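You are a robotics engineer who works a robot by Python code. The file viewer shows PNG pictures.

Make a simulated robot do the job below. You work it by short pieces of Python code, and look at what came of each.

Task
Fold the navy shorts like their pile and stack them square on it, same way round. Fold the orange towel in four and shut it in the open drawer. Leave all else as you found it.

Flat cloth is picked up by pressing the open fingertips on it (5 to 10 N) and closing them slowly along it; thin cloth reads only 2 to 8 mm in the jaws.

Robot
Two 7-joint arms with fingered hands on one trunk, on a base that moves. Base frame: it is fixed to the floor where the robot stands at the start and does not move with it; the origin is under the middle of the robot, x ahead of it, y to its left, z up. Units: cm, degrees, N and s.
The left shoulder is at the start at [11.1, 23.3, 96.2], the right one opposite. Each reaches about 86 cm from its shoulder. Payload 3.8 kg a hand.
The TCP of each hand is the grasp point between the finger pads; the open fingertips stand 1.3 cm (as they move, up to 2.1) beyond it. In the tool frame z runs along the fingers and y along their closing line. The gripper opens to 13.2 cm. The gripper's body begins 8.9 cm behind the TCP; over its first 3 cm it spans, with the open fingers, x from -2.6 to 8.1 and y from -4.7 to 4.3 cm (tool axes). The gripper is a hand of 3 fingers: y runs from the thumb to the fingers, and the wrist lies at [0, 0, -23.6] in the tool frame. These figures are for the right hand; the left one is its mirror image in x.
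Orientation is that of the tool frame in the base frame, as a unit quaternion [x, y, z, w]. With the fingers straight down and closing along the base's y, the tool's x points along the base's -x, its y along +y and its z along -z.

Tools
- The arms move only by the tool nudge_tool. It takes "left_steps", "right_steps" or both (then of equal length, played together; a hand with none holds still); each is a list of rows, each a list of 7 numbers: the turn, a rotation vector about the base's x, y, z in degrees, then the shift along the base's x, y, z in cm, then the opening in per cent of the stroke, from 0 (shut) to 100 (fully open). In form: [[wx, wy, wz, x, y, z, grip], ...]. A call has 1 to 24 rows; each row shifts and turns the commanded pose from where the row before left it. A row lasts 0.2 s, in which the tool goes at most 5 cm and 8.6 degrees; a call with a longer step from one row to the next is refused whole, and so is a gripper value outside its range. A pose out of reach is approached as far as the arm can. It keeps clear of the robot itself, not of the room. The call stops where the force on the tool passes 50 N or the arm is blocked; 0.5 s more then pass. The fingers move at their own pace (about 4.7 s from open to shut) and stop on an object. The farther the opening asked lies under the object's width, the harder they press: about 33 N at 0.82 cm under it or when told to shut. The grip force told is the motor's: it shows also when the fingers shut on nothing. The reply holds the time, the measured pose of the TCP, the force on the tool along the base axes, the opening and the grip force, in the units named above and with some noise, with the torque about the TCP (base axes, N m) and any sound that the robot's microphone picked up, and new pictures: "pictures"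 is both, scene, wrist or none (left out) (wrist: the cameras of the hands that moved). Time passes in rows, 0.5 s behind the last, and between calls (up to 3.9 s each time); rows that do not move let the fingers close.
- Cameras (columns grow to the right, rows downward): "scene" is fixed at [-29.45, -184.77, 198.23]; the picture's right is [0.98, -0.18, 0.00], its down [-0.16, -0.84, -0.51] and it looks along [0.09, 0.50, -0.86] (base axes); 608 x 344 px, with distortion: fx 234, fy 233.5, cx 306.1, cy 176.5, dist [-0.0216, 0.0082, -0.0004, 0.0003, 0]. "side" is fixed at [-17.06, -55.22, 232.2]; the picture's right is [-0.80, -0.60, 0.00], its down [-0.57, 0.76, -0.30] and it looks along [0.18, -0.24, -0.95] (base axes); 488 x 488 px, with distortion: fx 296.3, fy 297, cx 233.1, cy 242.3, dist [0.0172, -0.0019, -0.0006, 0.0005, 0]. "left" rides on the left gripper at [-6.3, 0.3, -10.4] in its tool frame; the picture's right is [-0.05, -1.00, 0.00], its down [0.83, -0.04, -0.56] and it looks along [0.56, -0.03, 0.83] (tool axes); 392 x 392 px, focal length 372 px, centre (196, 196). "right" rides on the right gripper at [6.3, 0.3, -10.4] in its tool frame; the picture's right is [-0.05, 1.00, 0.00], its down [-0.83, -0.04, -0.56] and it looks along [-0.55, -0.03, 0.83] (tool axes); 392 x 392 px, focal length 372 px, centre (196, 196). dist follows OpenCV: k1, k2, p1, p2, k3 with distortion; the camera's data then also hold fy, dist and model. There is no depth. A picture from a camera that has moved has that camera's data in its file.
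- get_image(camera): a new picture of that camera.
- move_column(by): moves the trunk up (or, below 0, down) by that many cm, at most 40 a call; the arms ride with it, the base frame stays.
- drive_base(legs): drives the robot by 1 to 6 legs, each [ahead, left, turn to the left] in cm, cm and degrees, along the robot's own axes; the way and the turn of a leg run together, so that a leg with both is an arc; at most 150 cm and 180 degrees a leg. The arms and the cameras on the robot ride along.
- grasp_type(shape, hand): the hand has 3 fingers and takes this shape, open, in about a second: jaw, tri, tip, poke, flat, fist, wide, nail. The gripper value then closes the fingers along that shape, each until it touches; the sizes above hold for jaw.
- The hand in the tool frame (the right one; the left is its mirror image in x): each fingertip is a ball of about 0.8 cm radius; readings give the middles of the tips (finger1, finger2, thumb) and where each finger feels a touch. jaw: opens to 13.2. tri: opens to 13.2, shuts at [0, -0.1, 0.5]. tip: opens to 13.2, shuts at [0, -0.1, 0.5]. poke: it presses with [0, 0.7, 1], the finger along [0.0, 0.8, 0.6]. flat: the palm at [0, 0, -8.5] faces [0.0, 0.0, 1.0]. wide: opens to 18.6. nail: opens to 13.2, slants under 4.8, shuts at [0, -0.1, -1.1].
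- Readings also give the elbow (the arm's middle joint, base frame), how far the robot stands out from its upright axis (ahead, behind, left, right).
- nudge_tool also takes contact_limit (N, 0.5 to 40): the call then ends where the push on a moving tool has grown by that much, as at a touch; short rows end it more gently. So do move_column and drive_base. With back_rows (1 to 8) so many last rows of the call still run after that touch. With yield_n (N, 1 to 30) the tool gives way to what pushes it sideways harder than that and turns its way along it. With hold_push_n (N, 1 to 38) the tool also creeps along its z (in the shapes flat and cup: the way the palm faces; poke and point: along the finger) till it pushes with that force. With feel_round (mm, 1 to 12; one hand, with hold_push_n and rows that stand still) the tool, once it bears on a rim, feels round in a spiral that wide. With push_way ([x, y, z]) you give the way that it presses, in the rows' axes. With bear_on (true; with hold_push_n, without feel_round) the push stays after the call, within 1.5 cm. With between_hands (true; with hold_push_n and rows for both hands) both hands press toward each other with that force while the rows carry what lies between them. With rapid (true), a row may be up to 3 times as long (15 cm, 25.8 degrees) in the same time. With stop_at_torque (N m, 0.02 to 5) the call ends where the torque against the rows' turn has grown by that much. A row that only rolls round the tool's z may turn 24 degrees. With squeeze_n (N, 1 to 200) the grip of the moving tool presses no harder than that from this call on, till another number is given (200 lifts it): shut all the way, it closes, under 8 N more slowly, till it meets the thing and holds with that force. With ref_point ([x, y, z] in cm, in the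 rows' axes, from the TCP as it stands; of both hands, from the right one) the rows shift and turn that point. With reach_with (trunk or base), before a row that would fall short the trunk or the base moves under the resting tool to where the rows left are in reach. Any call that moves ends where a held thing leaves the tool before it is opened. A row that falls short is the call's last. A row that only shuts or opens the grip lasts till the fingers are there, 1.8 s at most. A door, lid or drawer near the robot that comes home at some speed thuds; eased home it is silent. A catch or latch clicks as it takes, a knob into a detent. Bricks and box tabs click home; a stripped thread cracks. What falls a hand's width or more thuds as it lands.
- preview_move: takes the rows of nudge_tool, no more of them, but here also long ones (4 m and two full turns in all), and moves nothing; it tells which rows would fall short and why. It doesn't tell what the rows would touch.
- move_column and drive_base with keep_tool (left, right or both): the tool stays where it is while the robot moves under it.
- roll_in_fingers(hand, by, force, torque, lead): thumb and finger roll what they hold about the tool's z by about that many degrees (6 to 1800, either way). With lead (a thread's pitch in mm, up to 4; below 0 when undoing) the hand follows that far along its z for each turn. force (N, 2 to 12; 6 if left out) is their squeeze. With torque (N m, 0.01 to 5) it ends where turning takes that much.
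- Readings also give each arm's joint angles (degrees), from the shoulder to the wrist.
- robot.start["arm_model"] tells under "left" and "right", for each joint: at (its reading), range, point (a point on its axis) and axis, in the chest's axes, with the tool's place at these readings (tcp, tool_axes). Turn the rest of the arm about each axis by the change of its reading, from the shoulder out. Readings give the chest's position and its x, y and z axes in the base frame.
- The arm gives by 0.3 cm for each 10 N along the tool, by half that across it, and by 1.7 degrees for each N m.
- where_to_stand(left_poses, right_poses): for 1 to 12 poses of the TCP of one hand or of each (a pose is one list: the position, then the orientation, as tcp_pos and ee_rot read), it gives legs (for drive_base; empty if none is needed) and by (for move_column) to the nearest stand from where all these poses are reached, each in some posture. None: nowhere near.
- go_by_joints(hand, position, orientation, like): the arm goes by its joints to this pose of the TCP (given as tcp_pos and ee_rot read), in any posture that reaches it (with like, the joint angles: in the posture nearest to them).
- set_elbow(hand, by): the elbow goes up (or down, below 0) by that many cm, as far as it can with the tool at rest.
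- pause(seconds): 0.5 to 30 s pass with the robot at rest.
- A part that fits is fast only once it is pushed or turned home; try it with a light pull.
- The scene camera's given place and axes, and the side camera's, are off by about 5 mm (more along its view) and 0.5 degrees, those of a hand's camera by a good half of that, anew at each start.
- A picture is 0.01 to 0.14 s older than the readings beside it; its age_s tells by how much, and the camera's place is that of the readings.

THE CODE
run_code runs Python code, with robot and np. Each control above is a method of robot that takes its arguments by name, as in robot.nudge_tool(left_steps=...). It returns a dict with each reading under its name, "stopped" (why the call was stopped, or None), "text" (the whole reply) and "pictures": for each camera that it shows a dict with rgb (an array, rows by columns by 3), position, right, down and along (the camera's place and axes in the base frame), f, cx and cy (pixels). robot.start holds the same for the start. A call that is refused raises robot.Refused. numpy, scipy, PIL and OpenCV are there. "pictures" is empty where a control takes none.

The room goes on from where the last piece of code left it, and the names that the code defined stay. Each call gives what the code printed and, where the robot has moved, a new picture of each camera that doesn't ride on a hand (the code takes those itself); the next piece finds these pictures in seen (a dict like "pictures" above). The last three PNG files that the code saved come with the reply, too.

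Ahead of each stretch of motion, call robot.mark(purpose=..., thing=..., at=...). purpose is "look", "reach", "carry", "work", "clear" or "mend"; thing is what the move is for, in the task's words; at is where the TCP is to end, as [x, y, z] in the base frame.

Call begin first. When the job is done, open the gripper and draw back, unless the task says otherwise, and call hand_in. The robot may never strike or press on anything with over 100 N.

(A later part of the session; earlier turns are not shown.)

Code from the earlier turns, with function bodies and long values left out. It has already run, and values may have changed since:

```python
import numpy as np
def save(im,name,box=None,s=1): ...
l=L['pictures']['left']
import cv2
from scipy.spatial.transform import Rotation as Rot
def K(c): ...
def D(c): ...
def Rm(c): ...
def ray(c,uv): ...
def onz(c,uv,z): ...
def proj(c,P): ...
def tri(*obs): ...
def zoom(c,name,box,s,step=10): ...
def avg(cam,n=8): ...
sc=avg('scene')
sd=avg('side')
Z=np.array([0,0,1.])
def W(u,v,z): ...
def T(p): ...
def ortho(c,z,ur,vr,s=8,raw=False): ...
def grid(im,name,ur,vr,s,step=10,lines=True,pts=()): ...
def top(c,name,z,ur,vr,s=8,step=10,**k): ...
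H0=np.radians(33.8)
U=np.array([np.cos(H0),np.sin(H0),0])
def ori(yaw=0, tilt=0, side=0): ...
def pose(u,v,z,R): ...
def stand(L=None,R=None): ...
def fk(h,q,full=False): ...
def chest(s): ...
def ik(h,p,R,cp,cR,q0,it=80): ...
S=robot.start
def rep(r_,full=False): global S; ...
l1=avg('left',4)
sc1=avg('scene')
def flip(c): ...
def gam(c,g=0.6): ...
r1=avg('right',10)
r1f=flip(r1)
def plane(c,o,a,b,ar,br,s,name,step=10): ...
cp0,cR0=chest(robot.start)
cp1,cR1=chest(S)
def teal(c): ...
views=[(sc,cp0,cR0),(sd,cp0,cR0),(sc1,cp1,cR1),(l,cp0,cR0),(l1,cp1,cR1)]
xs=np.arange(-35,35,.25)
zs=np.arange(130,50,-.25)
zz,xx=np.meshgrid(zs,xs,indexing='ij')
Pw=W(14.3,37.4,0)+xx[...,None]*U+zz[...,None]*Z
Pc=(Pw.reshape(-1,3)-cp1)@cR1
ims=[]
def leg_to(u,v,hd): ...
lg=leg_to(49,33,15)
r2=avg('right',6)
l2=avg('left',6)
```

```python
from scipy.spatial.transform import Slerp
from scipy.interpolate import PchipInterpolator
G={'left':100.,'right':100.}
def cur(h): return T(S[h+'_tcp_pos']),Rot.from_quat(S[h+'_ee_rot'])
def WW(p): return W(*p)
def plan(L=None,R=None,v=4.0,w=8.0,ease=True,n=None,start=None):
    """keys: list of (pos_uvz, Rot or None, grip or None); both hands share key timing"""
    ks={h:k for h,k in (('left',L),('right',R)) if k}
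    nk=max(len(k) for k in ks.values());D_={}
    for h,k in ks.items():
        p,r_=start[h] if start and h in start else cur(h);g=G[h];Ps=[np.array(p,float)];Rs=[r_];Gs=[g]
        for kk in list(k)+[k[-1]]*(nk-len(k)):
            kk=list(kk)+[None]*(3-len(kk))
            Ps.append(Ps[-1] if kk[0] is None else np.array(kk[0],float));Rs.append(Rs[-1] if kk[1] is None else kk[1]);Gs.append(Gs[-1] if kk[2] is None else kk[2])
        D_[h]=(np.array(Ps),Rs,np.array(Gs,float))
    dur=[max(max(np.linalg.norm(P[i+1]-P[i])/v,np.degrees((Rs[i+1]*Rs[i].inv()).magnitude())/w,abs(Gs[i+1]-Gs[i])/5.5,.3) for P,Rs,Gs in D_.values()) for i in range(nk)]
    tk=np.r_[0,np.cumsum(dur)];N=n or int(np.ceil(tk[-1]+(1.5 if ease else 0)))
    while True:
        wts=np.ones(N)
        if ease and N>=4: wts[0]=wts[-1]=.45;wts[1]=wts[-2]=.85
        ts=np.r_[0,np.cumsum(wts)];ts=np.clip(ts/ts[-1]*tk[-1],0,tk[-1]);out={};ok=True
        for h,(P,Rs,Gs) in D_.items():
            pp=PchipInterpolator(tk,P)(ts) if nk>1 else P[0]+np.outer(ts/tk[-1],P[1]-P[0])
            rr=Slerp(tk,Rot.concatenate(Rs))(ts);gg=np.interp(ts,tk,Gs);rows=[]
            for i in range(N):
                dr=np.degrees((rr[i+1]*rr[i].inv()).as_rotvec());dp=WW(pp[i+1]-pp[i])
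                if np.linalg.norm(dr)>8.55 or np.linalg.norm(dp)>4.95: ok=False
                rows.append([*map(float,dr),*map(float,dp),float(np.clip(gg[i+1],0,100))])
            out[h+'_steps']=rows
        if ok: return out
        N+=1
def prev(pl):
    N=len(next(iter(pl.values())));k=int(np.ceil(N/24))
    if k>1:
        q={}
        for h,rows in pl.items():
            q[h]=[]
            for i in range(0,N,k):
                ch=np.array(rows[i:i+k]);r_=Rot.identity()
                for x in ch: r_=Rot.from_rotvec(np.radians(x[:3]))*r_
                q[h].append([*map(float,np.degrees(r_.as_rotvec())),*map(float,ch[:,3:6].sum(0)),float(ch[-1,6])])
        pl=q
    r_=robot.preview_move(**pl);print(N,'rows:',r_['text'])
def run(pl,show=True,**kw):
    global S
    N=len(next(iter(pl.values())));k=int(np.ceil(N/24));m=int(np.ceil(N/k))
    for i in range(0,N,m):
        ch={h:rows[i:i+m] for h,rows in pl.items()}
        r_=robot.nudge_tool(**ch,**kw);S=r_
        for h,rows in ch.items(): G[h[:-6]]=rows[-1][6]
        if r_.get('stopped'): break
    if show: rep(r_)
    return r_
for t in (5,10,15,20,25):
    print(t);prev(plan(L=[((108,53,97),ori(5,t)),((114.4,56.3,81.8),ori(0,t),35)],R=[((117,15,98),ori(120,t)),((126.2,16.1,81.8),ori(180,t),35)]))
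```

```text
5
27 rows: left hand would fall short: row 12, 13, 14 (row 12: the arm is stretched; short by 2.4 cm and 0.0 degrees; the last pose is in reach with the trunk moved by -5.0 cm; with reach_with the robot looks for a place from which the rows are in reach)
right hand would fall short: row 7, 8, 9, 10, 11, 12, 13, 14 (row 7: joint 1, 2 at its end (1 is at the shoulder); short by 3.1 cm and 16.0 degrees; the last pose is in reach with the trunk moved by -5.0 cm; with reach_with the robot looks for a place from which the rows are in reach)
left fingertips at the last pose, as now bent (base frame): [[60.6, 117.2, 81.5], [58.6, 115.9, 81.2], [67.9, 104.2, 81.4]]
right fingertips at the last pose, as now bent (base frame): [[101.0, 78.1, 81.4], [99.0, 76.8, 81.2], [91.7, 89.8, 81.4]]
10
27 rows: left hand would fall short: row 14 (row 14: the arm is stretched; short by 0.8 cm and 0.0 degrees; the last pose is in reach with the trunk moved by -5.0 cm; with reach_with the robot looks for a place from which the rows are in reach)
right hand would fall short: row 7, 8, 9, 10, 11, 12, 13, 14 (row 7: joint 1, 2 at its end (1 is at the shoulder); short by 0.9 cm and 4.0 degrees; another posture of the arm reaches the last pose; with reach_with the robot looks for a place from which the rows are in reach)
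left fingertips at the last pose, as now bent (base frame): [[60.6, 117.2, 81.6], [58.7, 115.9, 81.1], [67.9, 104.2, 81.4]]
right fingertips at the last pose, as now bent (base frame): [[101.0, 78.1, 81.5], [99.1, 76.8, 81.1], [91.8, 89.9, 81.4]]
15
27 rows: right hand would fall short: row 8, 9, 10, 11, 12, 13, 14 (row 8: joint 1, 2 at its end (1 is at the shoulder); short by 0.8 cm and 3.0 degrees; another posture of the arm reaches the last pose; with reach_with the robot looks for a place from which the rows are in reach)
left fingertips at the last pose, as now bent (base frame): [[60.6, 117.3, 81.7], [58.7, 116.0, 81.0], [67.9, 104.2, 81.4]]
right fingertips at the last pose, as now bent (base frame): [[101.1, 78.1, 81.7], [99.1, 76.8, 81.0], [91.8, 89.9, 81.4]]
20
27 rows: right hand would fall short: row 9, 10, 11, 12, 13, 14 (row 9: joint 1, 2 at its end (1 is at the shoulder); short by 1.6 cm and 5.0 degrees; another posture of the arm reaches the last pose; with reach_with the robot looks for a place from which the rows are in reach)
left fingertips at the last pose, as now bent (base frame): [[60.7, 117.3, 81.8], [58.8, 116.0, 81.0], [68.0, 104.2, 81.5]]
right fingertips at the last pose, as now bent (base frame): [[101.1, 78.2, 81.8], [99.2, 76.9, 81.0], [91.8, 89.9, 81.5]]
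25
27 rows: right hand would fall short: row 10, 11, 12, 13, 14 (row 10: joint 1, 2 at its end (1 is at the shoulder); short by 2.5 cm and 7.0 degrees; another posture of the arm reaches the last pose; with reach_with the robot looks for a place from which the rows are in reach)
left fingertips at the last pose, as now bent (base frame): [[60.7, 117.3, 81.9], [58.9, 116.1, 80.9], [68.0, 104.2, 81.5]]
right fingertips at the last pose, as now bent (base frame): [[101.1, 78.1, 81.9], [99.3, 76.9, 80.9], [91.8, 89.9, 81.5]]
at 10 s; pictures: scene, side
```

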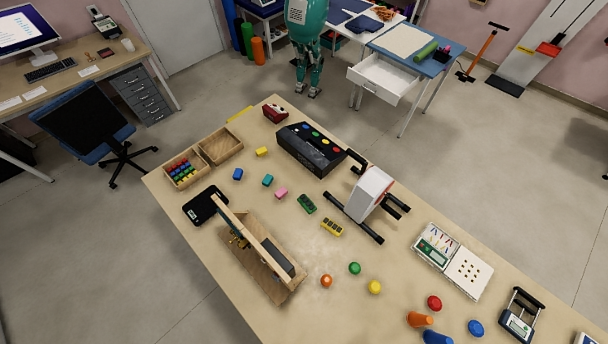

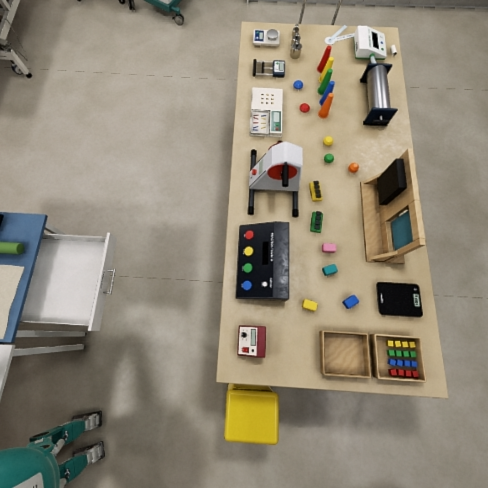

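```python
cp,cR=chest(S)
q0=np.array(S['right_joint angles'])
tgt=(W(119,15,97),ori(180,12))
for seed in ([90,40,-70,60,-80,75,-20],[80,30,-50,60,-60,70,-20],[100,45,-85,60,-85,75,-20]):
    q1,e,el=ik('right',tgt[0],tgt[1],cp,cR,seed);print(q1.round(0),e,T(el).round(0))
q1,e,el=ik('right',tgt[0],tgt[1],cp,cR,[90,40,-70,60,-80,75,-20])
for s in np.linspace(0,1,9):
    P,Q,pts,ax=fk('right',q0+(q1-q0)*s,True);print(T(cp+cR@P).round(0),T(cR@Q[:,2]).round(2),T(cp+cR@pts[3]).round(0))
for t in (8,10,12,15):
    print(t,ik('right',W(126.2,16.1,82),ori(180,t),cp,cR,q1)[:2],ik('left',W(114.4,56.3,82),ori(0,t),cp,cR,S['left_joint angles'])[:2])
```

```text
[ 99.  72. -71.  73. -91.  84. -49.] 0.009372636970953687 [ 90.  -2. 118.]
[ 95.  70. -63.  73. -96.  87. -50.] 0.009994052785892528 [ 90.  -2. 117.]
[106.  73. -83.  73. -86.  79. -49.] 0.006784778274248266 [ 89.  -2. 120.]
[ 94.  11. 106.] [ 0.   -0.01 -1.  ] [ 74. -12. 130.]
[ 98.   7. 107.] [ 0.07  0.08 -0.99] [ 73. -14. 127.]
[101.   4. 105.] [ 0.12  0.15 -0.98] [ 73. -15. 124.]
[104.   3. 103.] [ 0.13  0.2  -0.97] [ 75. -16. 120.]
[107.   4. 100.] [ 0.13  0.23 -0.96] [ 77. -15. 118.]
[110.   6.  98.] [ 0.12  0.23 -0.96] [ 81. -13. 116.]
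[113.   9.  96.] [ 0.12  0.19 -0.97] [ 84. -10. 115.]
[116.  12.  96.] [ 0.14  0.12 -0.98] [ 87.  -6. 116.]
[119.  15.  97.] [ 0.21 -0.   -0.98] [ 90.  -2. 118.]
8 (array([ 95.06266902,  37.62618517, -72.80073435,  10.86946976,
       -89.47294827,  73.63360161, -81.00619058]), np.float64(0.12645528009963306)) (array([103.77424934,   8.59074558, -75.09441626,  10.89282551,
       -92.50142633,  72.07791542, -82.25366228]), np.float64(0.8397943714695857))
10 (array([ 92.66158758,  45.04516699, -73.08286035,  27.14084069,
       -91.37320057,  71.63386334, -71.92143347]), np.float64(0.02088998958912415)) (array([103.57647672,   8.51128046, -73.93972181,  10.88946626,
       -93.87306962,  71.2245837 , -82.18246153]), np.float64(0.3193675994055046))
12 (array([ 91.37679418,  48.833649  , -73.3711026 ,  35.53240299,
       -92.90451588,  69.42825833, -66.9345884 ]), np.float64(0.04381104292106051)) (array([101.83726934,  14.18559268, -74.25865322,  23.31724937,
       -96.35382445,  70.27386692, -75.20339666]), np.float64(0.04578287777764655))
15 (array([ 90.05015287,  52.453854  , -73.7045472 ,  43.67553389,
       -95.2726742 ,  66.37901302, -61.67340026]), np.float64(0.012935220312598469)) (array([100.05825198,  20.0425689 , -75.14248434,  36.16818764,
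       -99.28941655,  67.76746978, -67.59926388]), np.float64(0.04643296943384756))
at 10 s; pictures: none, as the robot has not moved
```

```python
robot.mark(purpose='reach',thing='navy shorts',at=list(W(126,16,81.8)))
rep(robot.go_by_joints(hand='right',position=list(map(float,tgt[0])),orientation=list(map(float,tgt[1].as_quat())),like=list(map(float,q1))))
r3=avg('right',4)
pl=plan(L=[((110,53,97),ori(5,11),70),((114,56,88.5),ori(0,13),40)],R=[((123,15.5,94),ori(180,11),70),((126,16,88.5),ori(180,11),40)])
prev(pl)
save(gam(r3)['rgb'],'r.png',None,2)
```

```text
l [ 98.7  44.4 101.6] z [-0.  0. -1.] y [-0.28  0.96  0.  ] F [-0.4 -0.1  0.2] gap 13.18 0.0 q [117, 30, -69, 73, -82, 99, -20] el [ 79.  66. 120.]
r [119.   15.   96.9] z [ 0.2   0.   -0.98] y [-0. -1. -0.] F [ 0.2 -0.2 -0.1] gap 13.18 0.2 q [99, 71, -70, 73, -92, 84, -50] el [ 90.  -2. 118.]
t 14.7 base [48.4 34. ] 16.0 chest [ 50.3  34.3 113.3] bow 19 travel [-43.0, 5.1] out [69.0, 28.0, 31.0, 52.0]
13 rows: every row is in reach
left fingertips at the last pose, as now bent (base frame): [[60.5, 116.8, 88.3], [58.6, 115.5, 87.7], [67.8, 103.7, 88.1]]
right fingertips at the last pose, as now bent (base frame): [[100.9, 77.9, 88.4], [99.0, 76.6, 87.9], [91.6, 89.6, 88.2]]
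at 15 s; pictures: scene, side, r.png
```

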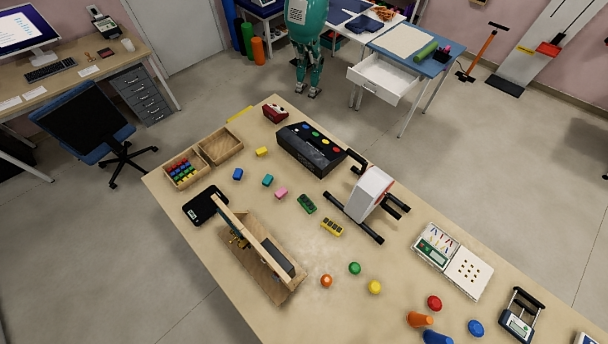

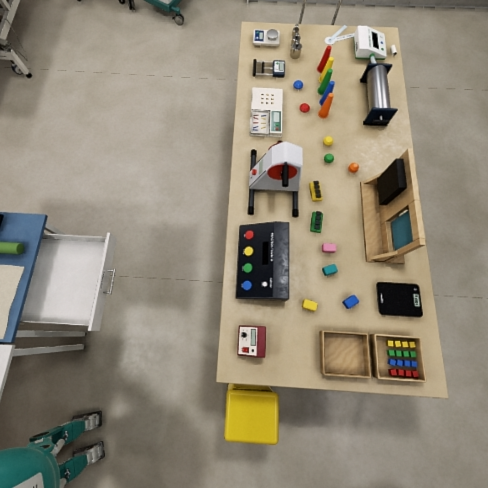

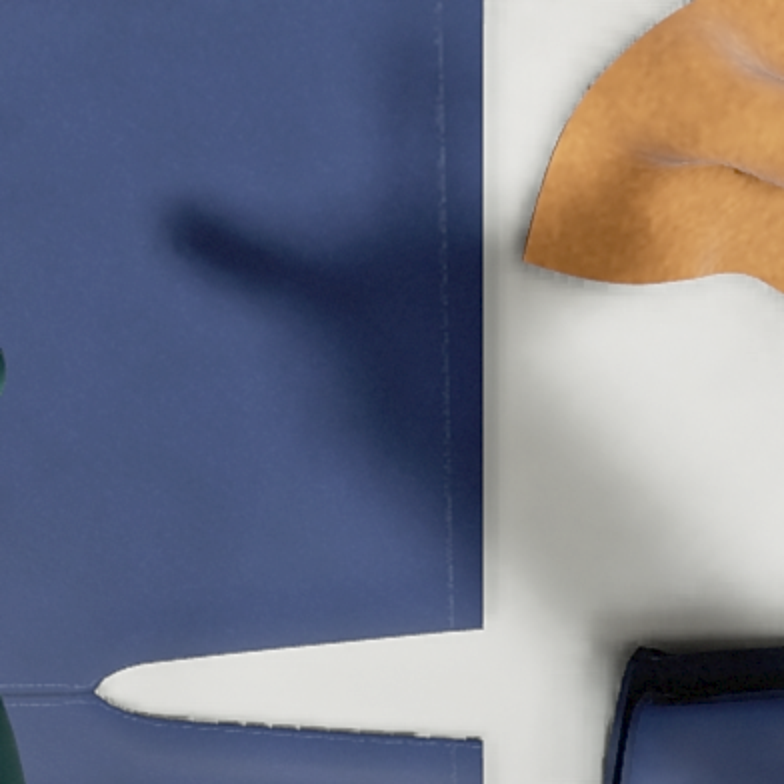

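```python
run(pl)
def look(n=4,g=0.6,name='w.png'):
    global cl,cr
    cl=avg('left',n);cr=avg('right',n)
    save(np.hstack([gam(cl,g)['rgb'],gam(cr,g)['rgb']]),name,None,2)
def tips(h):
    R=Rot.from_quat(S[h+'_ee_rot']);return np.array([T(np.array(S[h+'_tcp_pos'])+R.apply(p)) for p in S[h+'_fingertips']]).round(1)
look()
print(S['left_fingertips'],S['right_fingertips'],tips('left'),tips('right'))
top(gam(cr),'b.png',80.5,(110,135),(0,30),24,2,pts=tips('right'))
top(gam(cl),'c.png',80.5,(98,123),(42,72),24,2,pts=tips('left'))
```

```text
l [114.   56.   88.5] z [ 0.22 -0.   -0.97] y [-0.  1. -0.] F [-0.6 -0.1 -0.2] gap 5.22 0.0 q [106, 22, -74, 38, -96, 75, -68] el [ 80.  64. 113.]
r [125.9  16.   88.6] z [ 0.2  -0.01 -0.98] y [ 0.   -1.    0.01] F [ 0.1 -0.3  0. ] gap 5.29 0.1 q [96, 53, -72, 40, -94, 77, -66] el [ 93.   7. 113.]
t 18.3 base [48.4 34. ] 16.0 chest [ 50.3  34.3 113.3] bow 19 travel [-43.0, 5.1] out [76.0, 28.0, 30.0, 45.0]
["left joints allow a turn about the tool's z of: [100.0, -240.0]", "right joints allow a turn about the tool's z of: [240.0, -100.0]"]
[[-1.11, 3.42, 0.45], [1.16, 3.48, 0.54], [0.03, -3.54, 0.38]] [[1.21, 3.4, 0.45], [-1.22, 3.47, 0.47], [0.11, -3.47, 0.37]] [[115.1  59.4  88.3]
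 [113.   59.5  87.7]
 [114.   52.4  88.1]] [[127.2  12.6  88.4]
 [124.8  12.5  87.9]
 [126.1  19.5  88.2]]
at 18 s; pictures: scene, side, w.png, b.png, c.png
```

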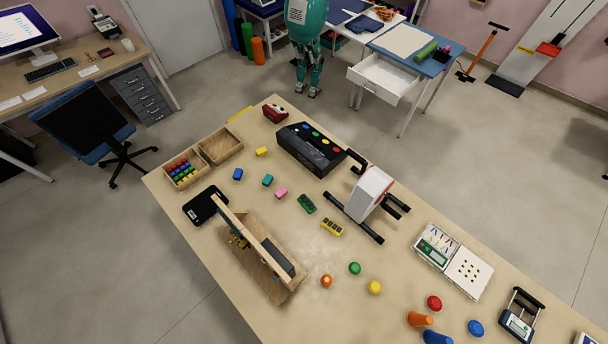

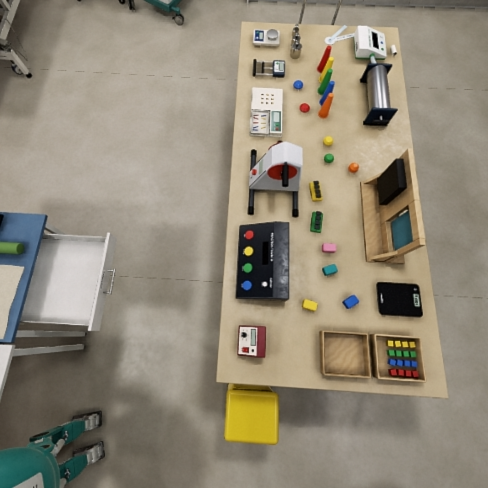

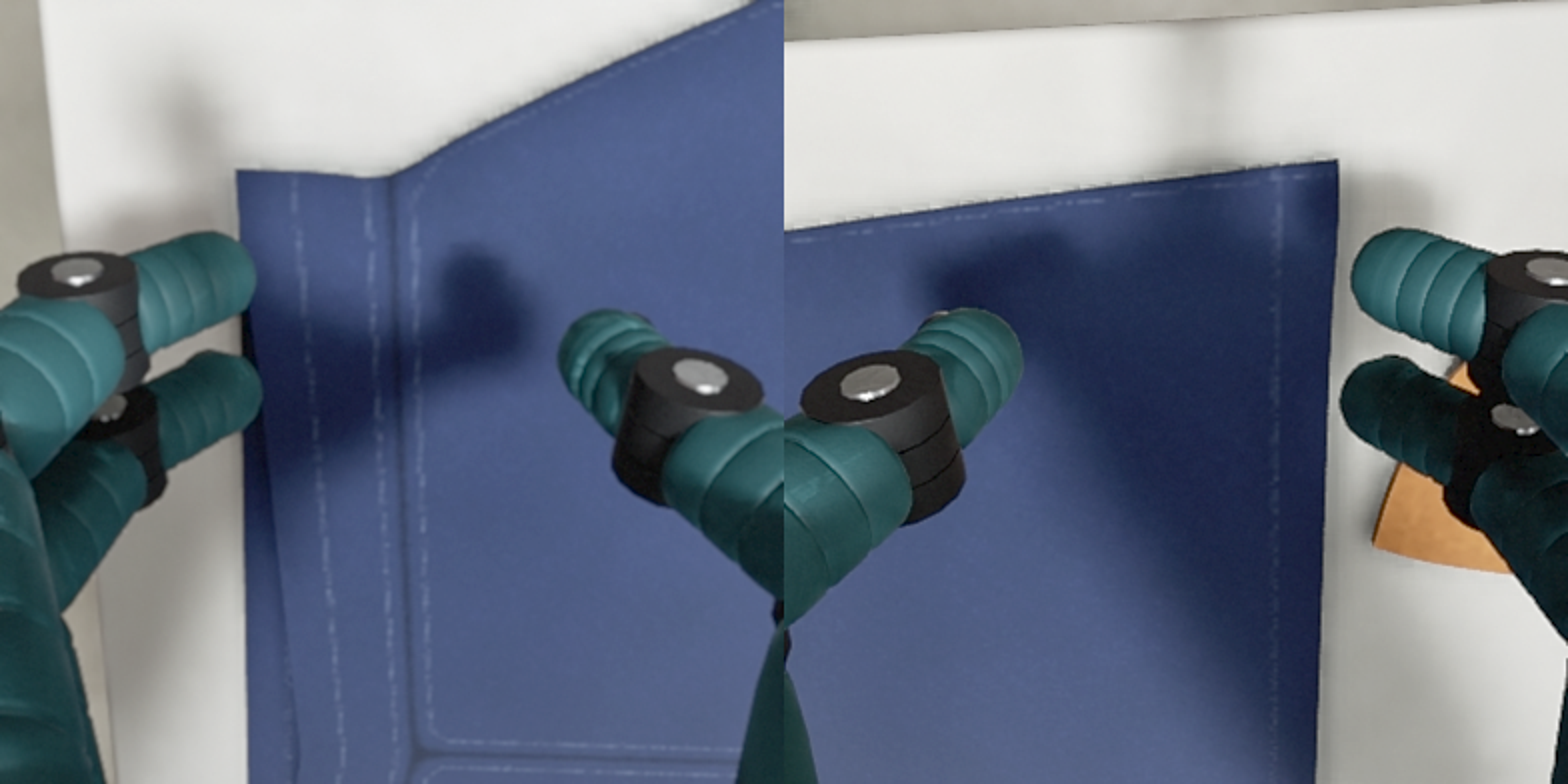

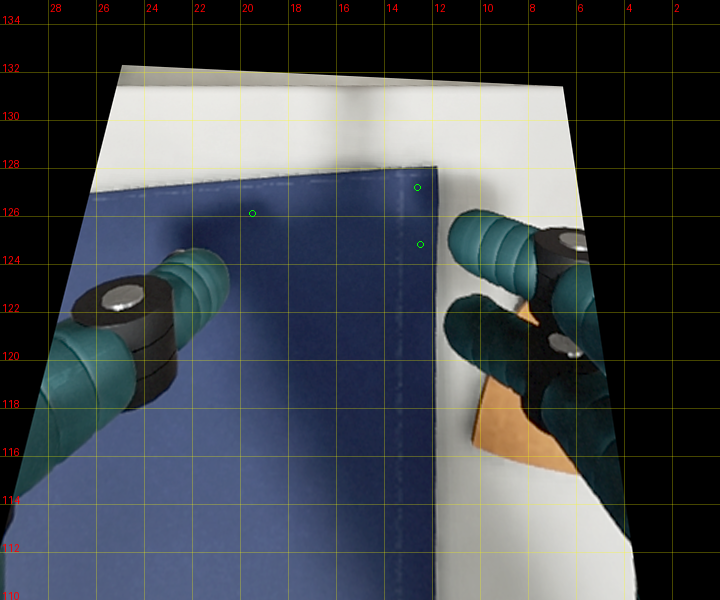

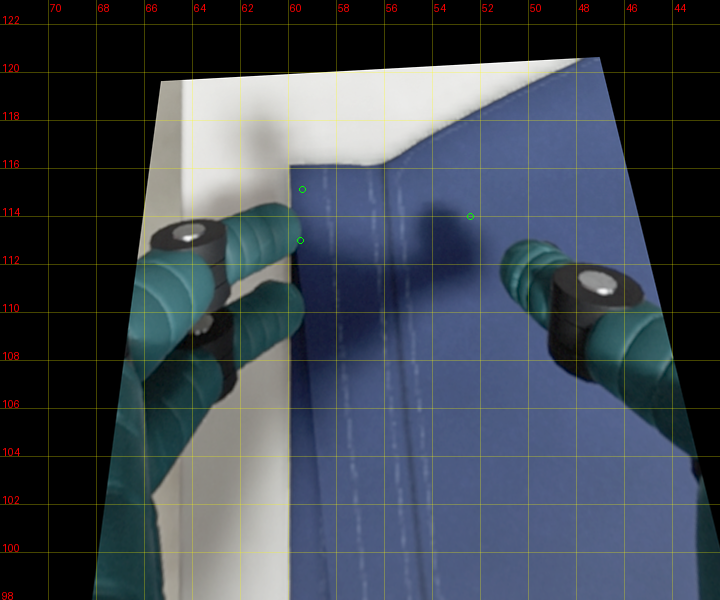

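```python
pl=plan(L=[((114.2,55.6,82.6),ori(0,12,2.5),40)],R=[((126.0,16.3,82.6),ori(180,10,-2.5),40)],v=2.5)
prev(pl);run(pl)
def pinch(hands,inward=None,f=7,step=3.3,pre=4):
    pl={}
    for h in hands:
        g=G[h];rows=[[0,0,0,0,0,0,g] for _ in range(pre)]
        g0=max(G[x] for x in hands);n=int(np.ceil((g0-9)/step))
        d=np.zeros(3) if not inward or h not in inward else WW(inward[h])
        for i in range(n): rows.append([0,0,0,*map(float,d/(n+2)),float(g+(9.5-g)*(i+1)/n)])
        rows+=[[0,0,0,*map(float,d/(n+2)),0.]]*2+[[0,0,0,0,0,0,0.]]*2
        pl[h+'_steps']=rows
    assert len(rows)<=24,len(rows)
    return run(pl,hold_push_n=f)
robot.mark(purpose='work',thing='navy shorts',at=list(W(126,18.5,81.4)))
r_=pinch(['left','right'],{'left':(0,-2.2,0),'right':(0,2.2,0)},pre=5)
print(r_['text'])
look()
```

```text
4 rows: every row is in reach
left fingertips at the last pose, as now bent (base frame): [[63.1, 113.3, 82.5], [61.2, 112.0, 82.0], [66.0, 106.9, 82.0]]
right fingertips at the last pose, as now bent (base frame): [[98.6, 81.5, 82.4], [96.6, 80.2, 82.0], [93.8, 86.6, 82.1]]
l [114.2  55.7  82.6] z [ 0.21  0.04 -0.98] y [0.   1.   0.05] F [-0.4  0.1 -0.1] gap 5.22 0.0 q [103, 14, -77, 25, -97, 71, -72] el [ 80.  60. 110.]
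r [126.   16.3  82.6] z [ 0.17 -0.04 -0.98] y [-0.   -1.    0.04] F [ 0.1 -0.3  0. ] gap 5.29 0.0 q [93, 45, -73, 28, -94, 73, -70] el [ 93.  10. 110.]
t 19.5 base [48.4 34. ] 16.0 chest [ 50.3  34.3 113.3] bow 19 travel [-43.0, 5.1] out [76.0, 28.0, 31.0, 45.0]
["left joints allow a turn about the tool's z of: [100.0, -240.0]", "right joints allow a turn about the tool's z of: [240.0, -100.0]"]
STOPPED stopped in row 9 (right hand): the held thing left the tool; the commanded pose is now the measured one
l [114.4  55.2  81.2] z [ 0.21  0.05 -0.98] y [0.   1.   0.05] F [-0.8 -0.1  5.3] gap 1.59 13.0 q [103, 8, -76, 14, -96, 70, -78] el [ 80.  57. 109.]
r [126.1  17.   81.8] z [ 0.17 -0.04 -0.98] y [-0.   -1.    0.04] F [0.  2.4 7. ] gap 4.09 0.1 q [93, 42, -73, 24, -94, 72, -71] el [ 93.  12. 110.]
t 21.7 base [48.4 34. ] 16.0 chest [ 50.2  34.3 113.4] bow 19 travel [-43.0, 5.2] out [77.0, 28.0, 31.0, 44.0]
['left hand out of reach, approached as far as the arm can: row 8 (row 8: the arm is stretched; short by 0.1 cm and 0.0 degrees)', "left joints allow a turn about the tool's z of: [90.0, -250.0]", "right joints allow a turn about the tool's z of: [240.0, -100.0]", 'stopped in row 9 (right hand): the held thing left the tool; the commanded pose is now the measured one']
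t: 21.7
left_tcp_pos: [64.32, 109.49, 81.24]
left_ee_rot: [-0.285, 0.952, 0.053, 0.094]
left_ft_force: [-0.6, -0.5, 5.3]
left_ft_torque: [0.08, 0.01, -0.01]
left_finger_gap: 1.59
left_grasp_force: 13.0
left_shape: jaw
left_fingertips: [[-1.25, 0.92, 0.2], [1.19, 1.14, 0.33], [-0.02, -0.98, 0.08]]
left_joint angles: [103.0, 7.9, -76.1, 14.1, -96.4, 69.5, -77.9]
left_elbow: [34.89, 91.89, 109.08]
left hand out of reach, approached as far as the arm can: row 8 (row 8: the arm is stretched; short by 0.1 cm and 0.0 degrees)
right_tcp_pos: [95.35, 84.3, 81.79]
right_ee_rot: [0.953, 0.289, 0.089, -0.006]
right_ft_force: [-1.3, 2.0, 7.0]
right_ft_torque: [-0.09, 0.05, -0.04]
right_finger_gap: 4.09
right_grasp_force: 0.1
right_shape: jaw
right_fingertips: [[1.14, 2.58, 0.46], [-1.29, 2.7, 0.4], [-0.02, -2.86, 0.38]]
right_joint angles: [93.3, 41.9, -72.7, 24.1, -94.4, 72.4, -71.3]
right_elbow: [70.8, 61.68, 109.52]
left joints allow a turn about the tool's z of: [90.0, -250.0]
right joints allow a turn about the tool's z of: [240.0, -100.0]
trunk travel left (down, up): [-43.0, 5.2]
robot x, y, heading: [21.35, 55.15, 49.8]
stands out: [77.0, 28.0, 31.0, 44.0]
chest position: [22.58, 56.43, 113.37]
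chest axes: [[0.6107, 0.7212, -0.327], [-0.7632, 0.6461, -0.0004], [0.211, 0.2498, 0.945]]
stopped in row 9 (right hand): the held thing left the tool; the commanded pose is now the measured one
at 22 s; pictures: scene, side, w.png
```

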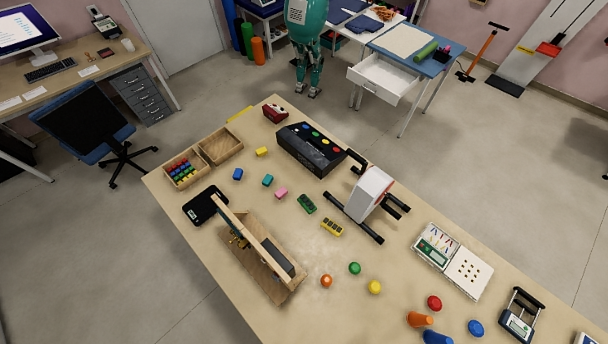

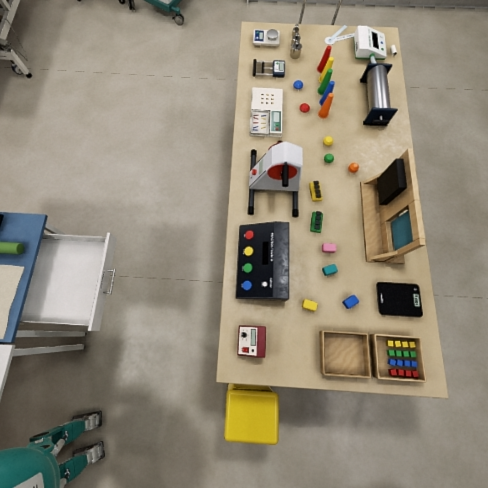

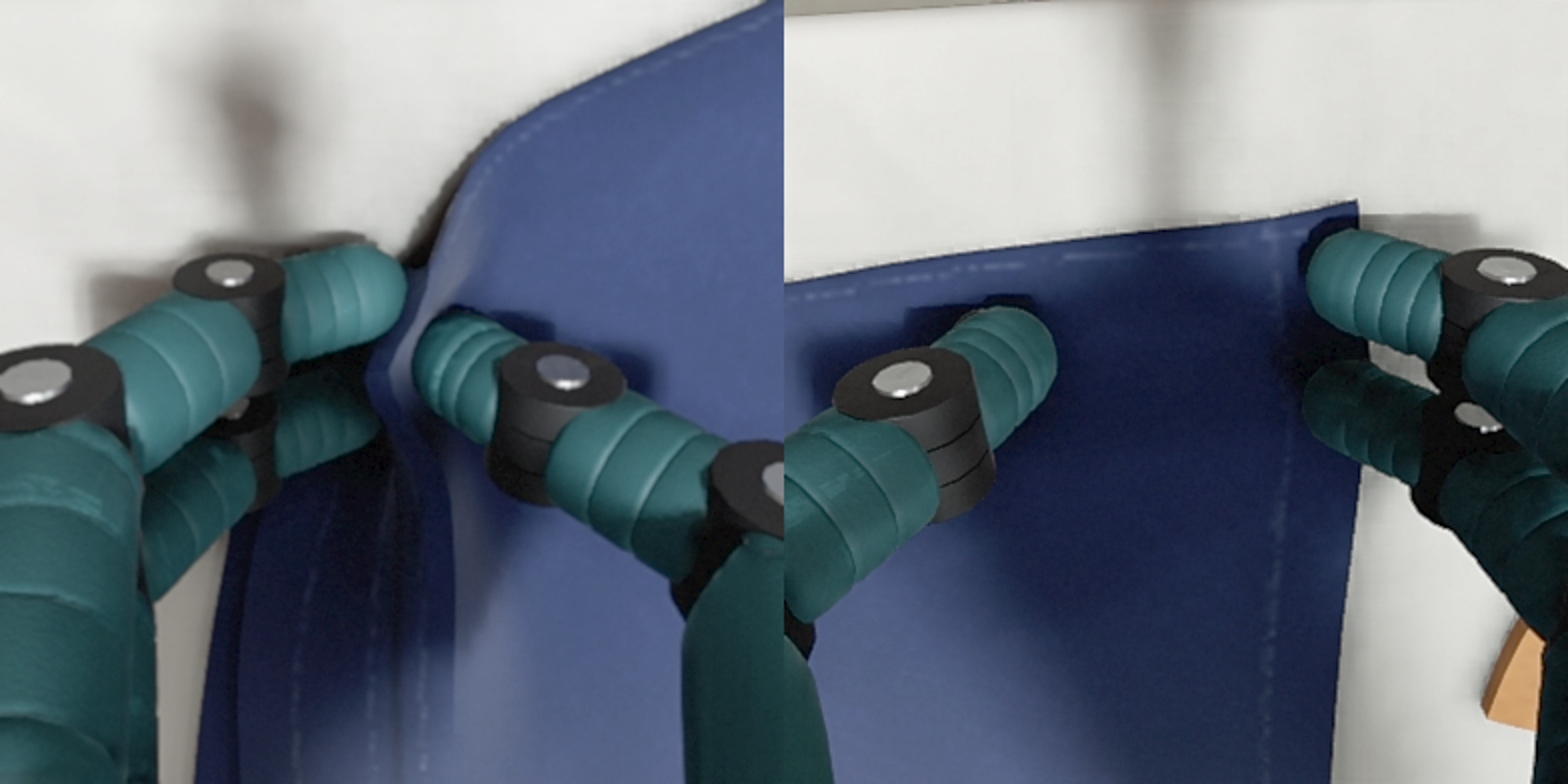

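```python
d=WW((0,0.2,0))
Rr=[[0,0,0,*map(float,d),0.] for i in range(7)]+[[0,0,0,0,0,0,0.]]*3
Ll=[[0,0,0,*map(float,-d*(i<5)),0.] for i in range(10)]
r_=run({'left_steps':Ll,'right_steps':Rr},hold_push_n=6)
print(S['left_fingertips'],S['right_fingertips'])
look()
```

```text
l [114.4  54.3  81.3] z [ 0.21  0.05 -0.98] y [0.   1.   0.05] F [-0.7  0.8  7. ] gap 0.9 33.2 q [103, 6, -76, 13, -96, 70, -78] el [ 80.  56. 109.]
r [126.1  18.3  81.8] z [ 0.17 -0.04 -0.98] y [-0.   -1.    0.04] F [-0.2 -0.2  3.2] gap 0.0 32.9 q [94, 40, -73, 22, -95, 72, -71] el [ 93.  13. 109.]
t 24.3 base [48.4 33.9] 16.0 chest [ 50.2  34.3 113.4] bow 19 travel [-43.0, 5.2] out [77.0, 28.0, 32.0, 41.0]
["left joints allow a turn about the tool's z of: [90.0, -250.0]", "right joints allow a turn about the tool's z of: [250.0, -100.0]"]
[[-1.18, 0.7, 0.35], [1.18, 0.66, 0.31], [-0.02, -0.67, -0.04]] [[1.17, -0.09, 0.35], [-1.19, 1.12, 0.28], [0.0, -0.1, 0.19]]
at 24 s; pictures: scene, side, w.png
```

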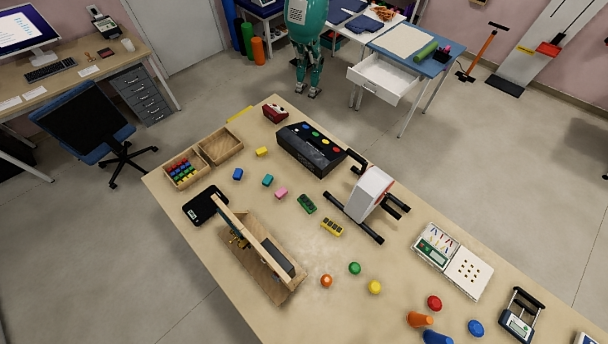

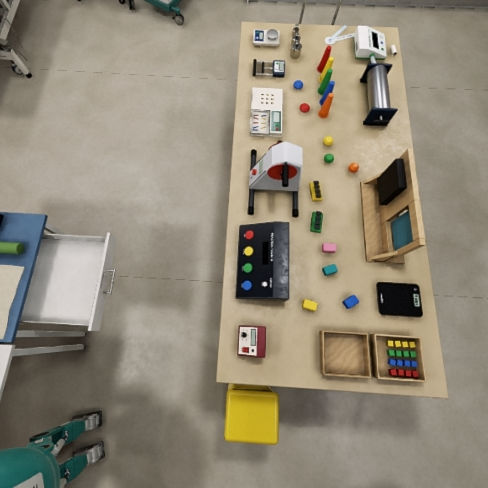

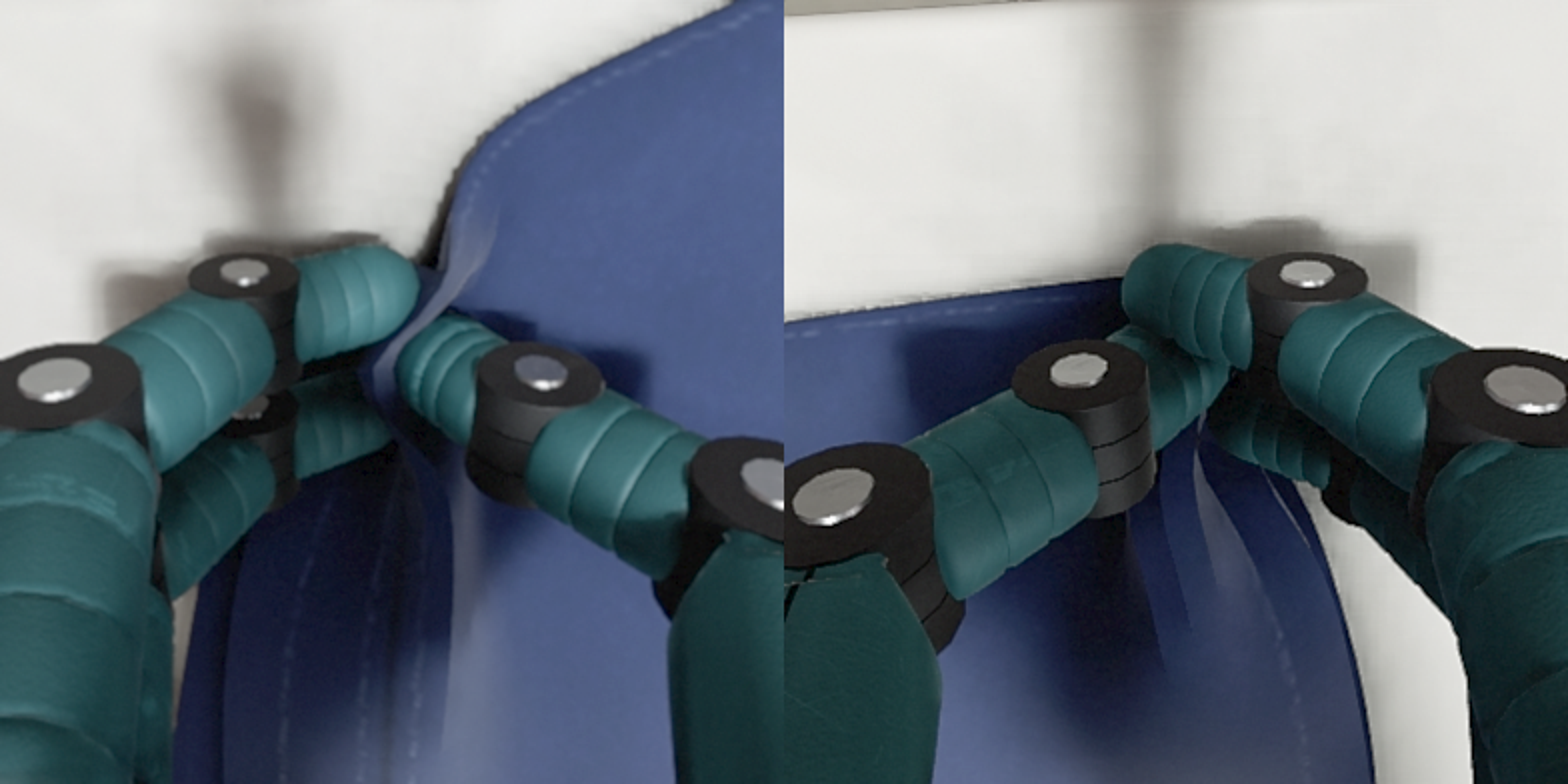

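```python
zoom(gam(cr,0.45),'a.png',(110,100,330,320),4)
robot.mark(purpose='work',thing='navy shorts',at=list(W(66.5,18.3,82.5)))
pl=plan(L=[((113.2,54.3,86),ori(0,14,0),0)],R=[((125,18.3,87),ori(180,13,0),0)],v=1.5)
run(pl);print(S['left_fingertips'],S['right_fingertips'])
look()
```

```text
l [113.3  54.3  85.7] z [ 0.24 -0.   -0.97] y [ 0.  1. -0.] F [-0.6 -1.1 -0.5] gap 0.85 32.9 q [104, 23, -78, 44, -96, 71, -62] el [ 80.  65. 112.]
r [125.   18.2  86.8] z [ 0.22 -0.   -0.98] y [ 0. -1.  0.] F [-0.3  0.3 -0.6] gap 0.0 33.5 q [94, 54, -72, 48, -96, 74, -58] el [ 93.   6. 112.]
t 26.0 base [48.4 34. ] 16.0 chest [ 50.3  34.3 113.3] bow 19 travel [-43.0, 5.2] out [75.0, 28.0, 31.0, 45.0]
["left joints allow a turn about the tool's z of: [110.0, -230.0]", "right joints allow a turn about the tool's z of: [230.0, -110.0]"]
[[-1.18, 0.7, 0.35], [1.18, 0.66, 0.31], [-0.02, -0.67, -0.04]] [[1.24, -0.32, 0.21], [-1.19, 1.12, 0.28], [0.0, -0.1, 0.19]]
at 26 s; pictures: scene, side, a.png, w.png
```

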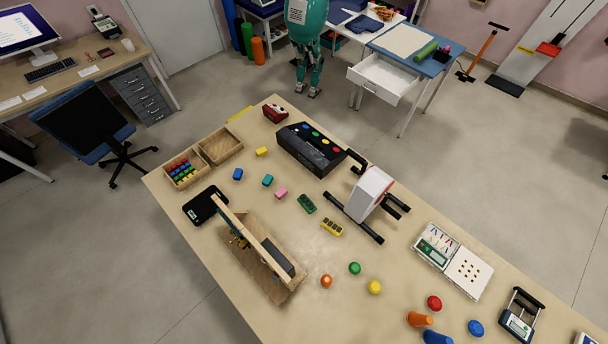

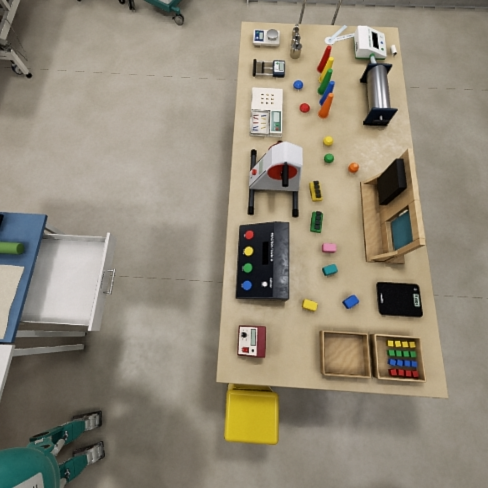

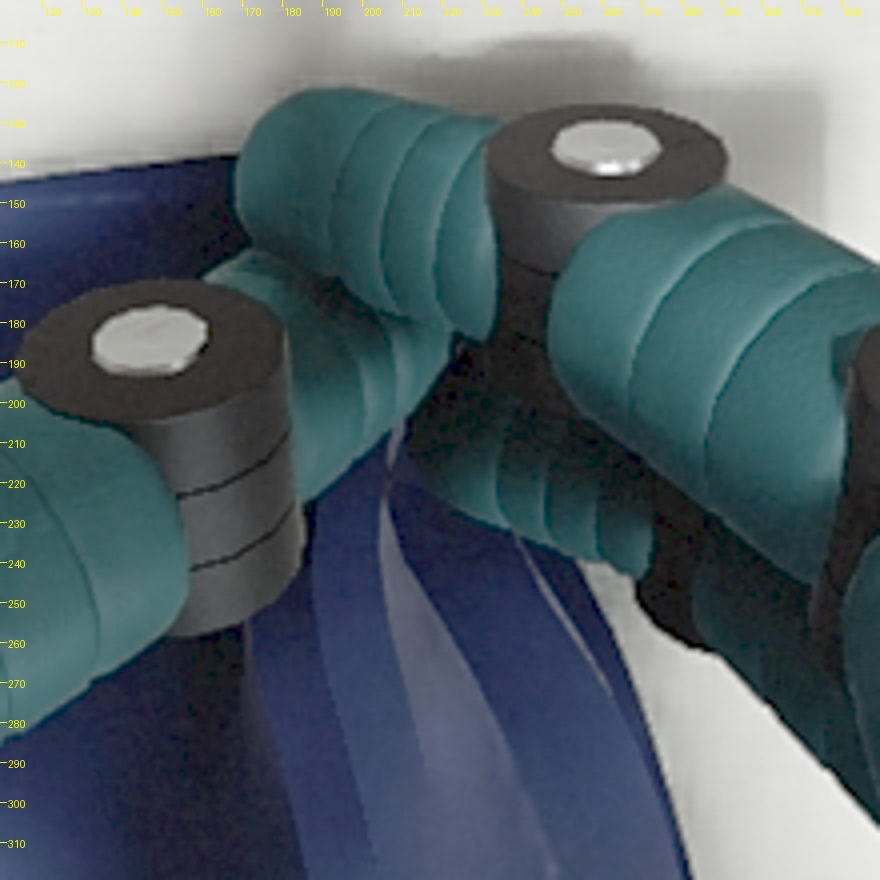

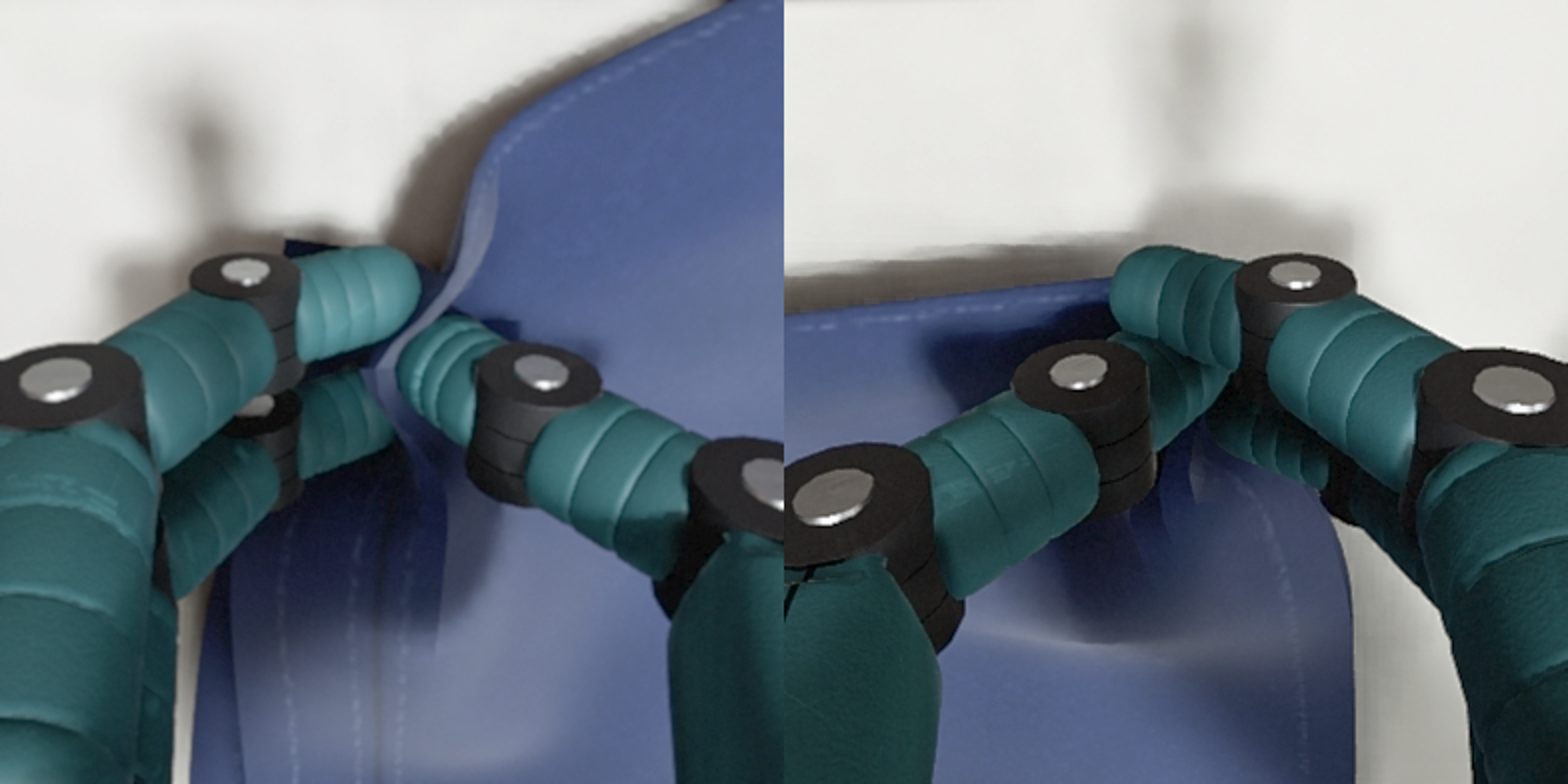

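```python
cp,cR=chest(S)
for back in (28,32):
  for t in (20,35,50):
    c2=cp-back*U
    a=ik('right',W(65,18.3,83),ori(180,t),c2,cR,[60,70,-50,110,-80,80,-20]);b=ik('left',W(77,54,83),ori(0,t),c2,cR,S['left_joint angles'])
    print(back,t,a[0].round(0),round(a[1],2),T(a[2]).round(0),b[0].round(0),round(b[1],2))
pl=plan(L=[((110.3,53.9,89.5),ori(0,20),0)],R=[((122,18.4,93),ori(180,17),0),((117,18.4,98.5),ori(180,20),0)],v=2.8)
pl=plan(L=[((112,54,88),ori(0,17),0),((110.3,53.9,89.5),ori(0,20),0)],R=[((122,18.4,93),ori(180,17),0),((117,18.4,98.5),ori(180,20),0)],v=2.8)
prev(pl)
```

```text
28 20 [  60.   81.  -55.  141. -126.   83.    4.] 0.02 [ 55. -11. 110.] [  99.   40.  -83.   85. -109.   66.  -34.] 0.01
28 35 [  26.   42.  -16.  142. -162.  110.  -31.] 2.25 [45. -5. 88.] [  97.   45.  -86.   99. -132.   59.  -16.] 0.02
28 50 [ 115.   45. -145.  142. -162.   95.   74.] 3.53 [ 65.  12. 118.] [  89.   47.  -86.  106. -158.   61.   -2.] 0.0
32 20 [  62.   80.  -55.  134. -124.   81.   -3.] 0.01 [ 51. -11. 110.] [ 100.   35.  -82.   72. -106.   65.  -42.] 0.01
32 35 [  56.   79.  -58.  142. -148.   85.    7.] 0.0 [ 50. -11. 108.] [  98.   41.  -86.   88. -127.   56.  -23.] 0.0
32 50 [ 121.   54. -145.  142. -162.   85.   65.] 1.46 [ 60.   8. 122.] [  91.   43.  -86.   97. -155.   56.   -6.] 0.02
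7 rows: every row is in reach
left fingertips at the last pose, as now bent (base frame): [[62.3, 107.4, 89.6], [60.4, 106.2, 88.8], [62.0, 105.6, 89.5]]
right fingertips at the last pose, as now bent (base frame): [[87.8, 81.3, 98.7], [86.8, 78.9, 97.7], [87.0, 80.5, 98.3]]
at 26 s; pictures: scene, side
```

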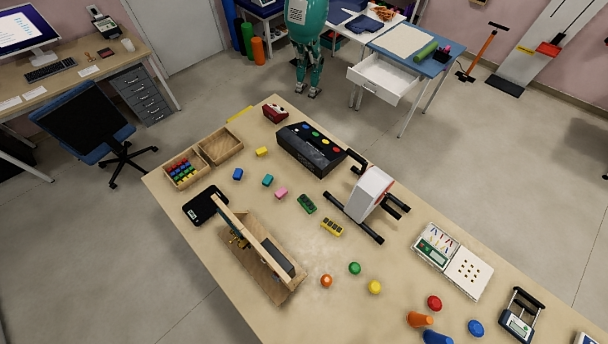

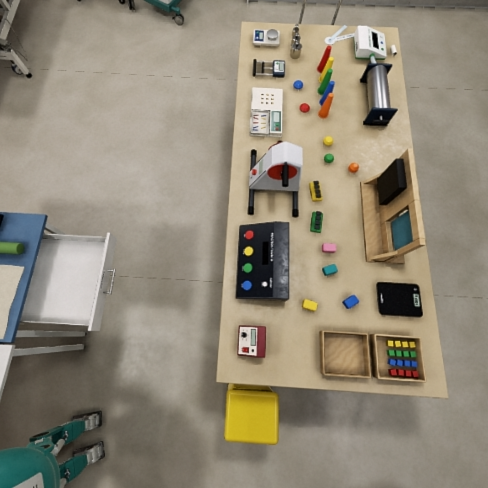

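```python
pl=plan(L=[((112,54,88),ori(2,17),0),((110.3,53.9,89.5),ori(4,20),0)],R=[((122,18.4,93),ori(182,17),0),((117,18.4,98.5),ori(184,20),0)],v=2.8)
r_=run(pl)
if not r_['stopped']:
    lg=leg_to(19,42.8,8);print(lg)
    rep(robot.drive_base(legs=[lg]))
look()
sc2=avg('scene');top(gam(sc2),'a.png',80,(50,135),(-25,75),8)
```

```text
l [110.3  53.9  89.5] z [ 0.34  0.   -0.94] y [-0.07  1.   -0.02] F [-0.6 -0.8 -0.6] gap 0.85 33.0 q [105, 35, -78, 69, -101, 71, -42] el [ 78.  71. 114.]
r [116.9  18.4  98.4] z [ 0.34  0.   -0.94] y [ 0.06 -1.    0.02] F [ 0.  -0.1 -0.8] gap 0.0 33.3 q [99, 75, -69, 89, -98, 81, -40] el [ 89.  -4. 119.]
t 28.3 base [48.4 34. ] 16.0 chest [ 50.3  34.3 113.3] bow 19 travel [-43.0, 5.2] out [70.0, 28.0, 35.0, 54.0]
["left joints allow a turn about the tool's z of: [130.0, -220.0]", "right joints allow a turn about the tool's z of: [210.0, -130.0]"]
[-26.960565261415326, 14.783787375021044, -8.0]
l [83.1 53.6 89.5] z [ 0.33 -0.05 -0.94] y [ 0.07  1.   -0.02] F [-0.5 -0.5 -0.6] gap 0.85 33.0 q [105, 35, -78, 69, -101, 71, -42] el [ 54.  75. 114.]
r [84.7 17.5 98.5] z [ 0.34 -0.05 -0.94] y [-0.08 -1.    0.02] F [-0.2 -0.1 -0.8] gap 0.0 32.7 q [99, 75, -69, 89, -98, 81, -40] el [ 54.  -0. 119.]
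t 30.8 base [19.  42.2] 7.5 chest [ 21.   42.8 113.3] bow 19 travel [-42.9, 5.2] out [70.0, 28.0, 35.0, 54.0]
at 31 s; pictures: scene, side, w.png, a.png
```

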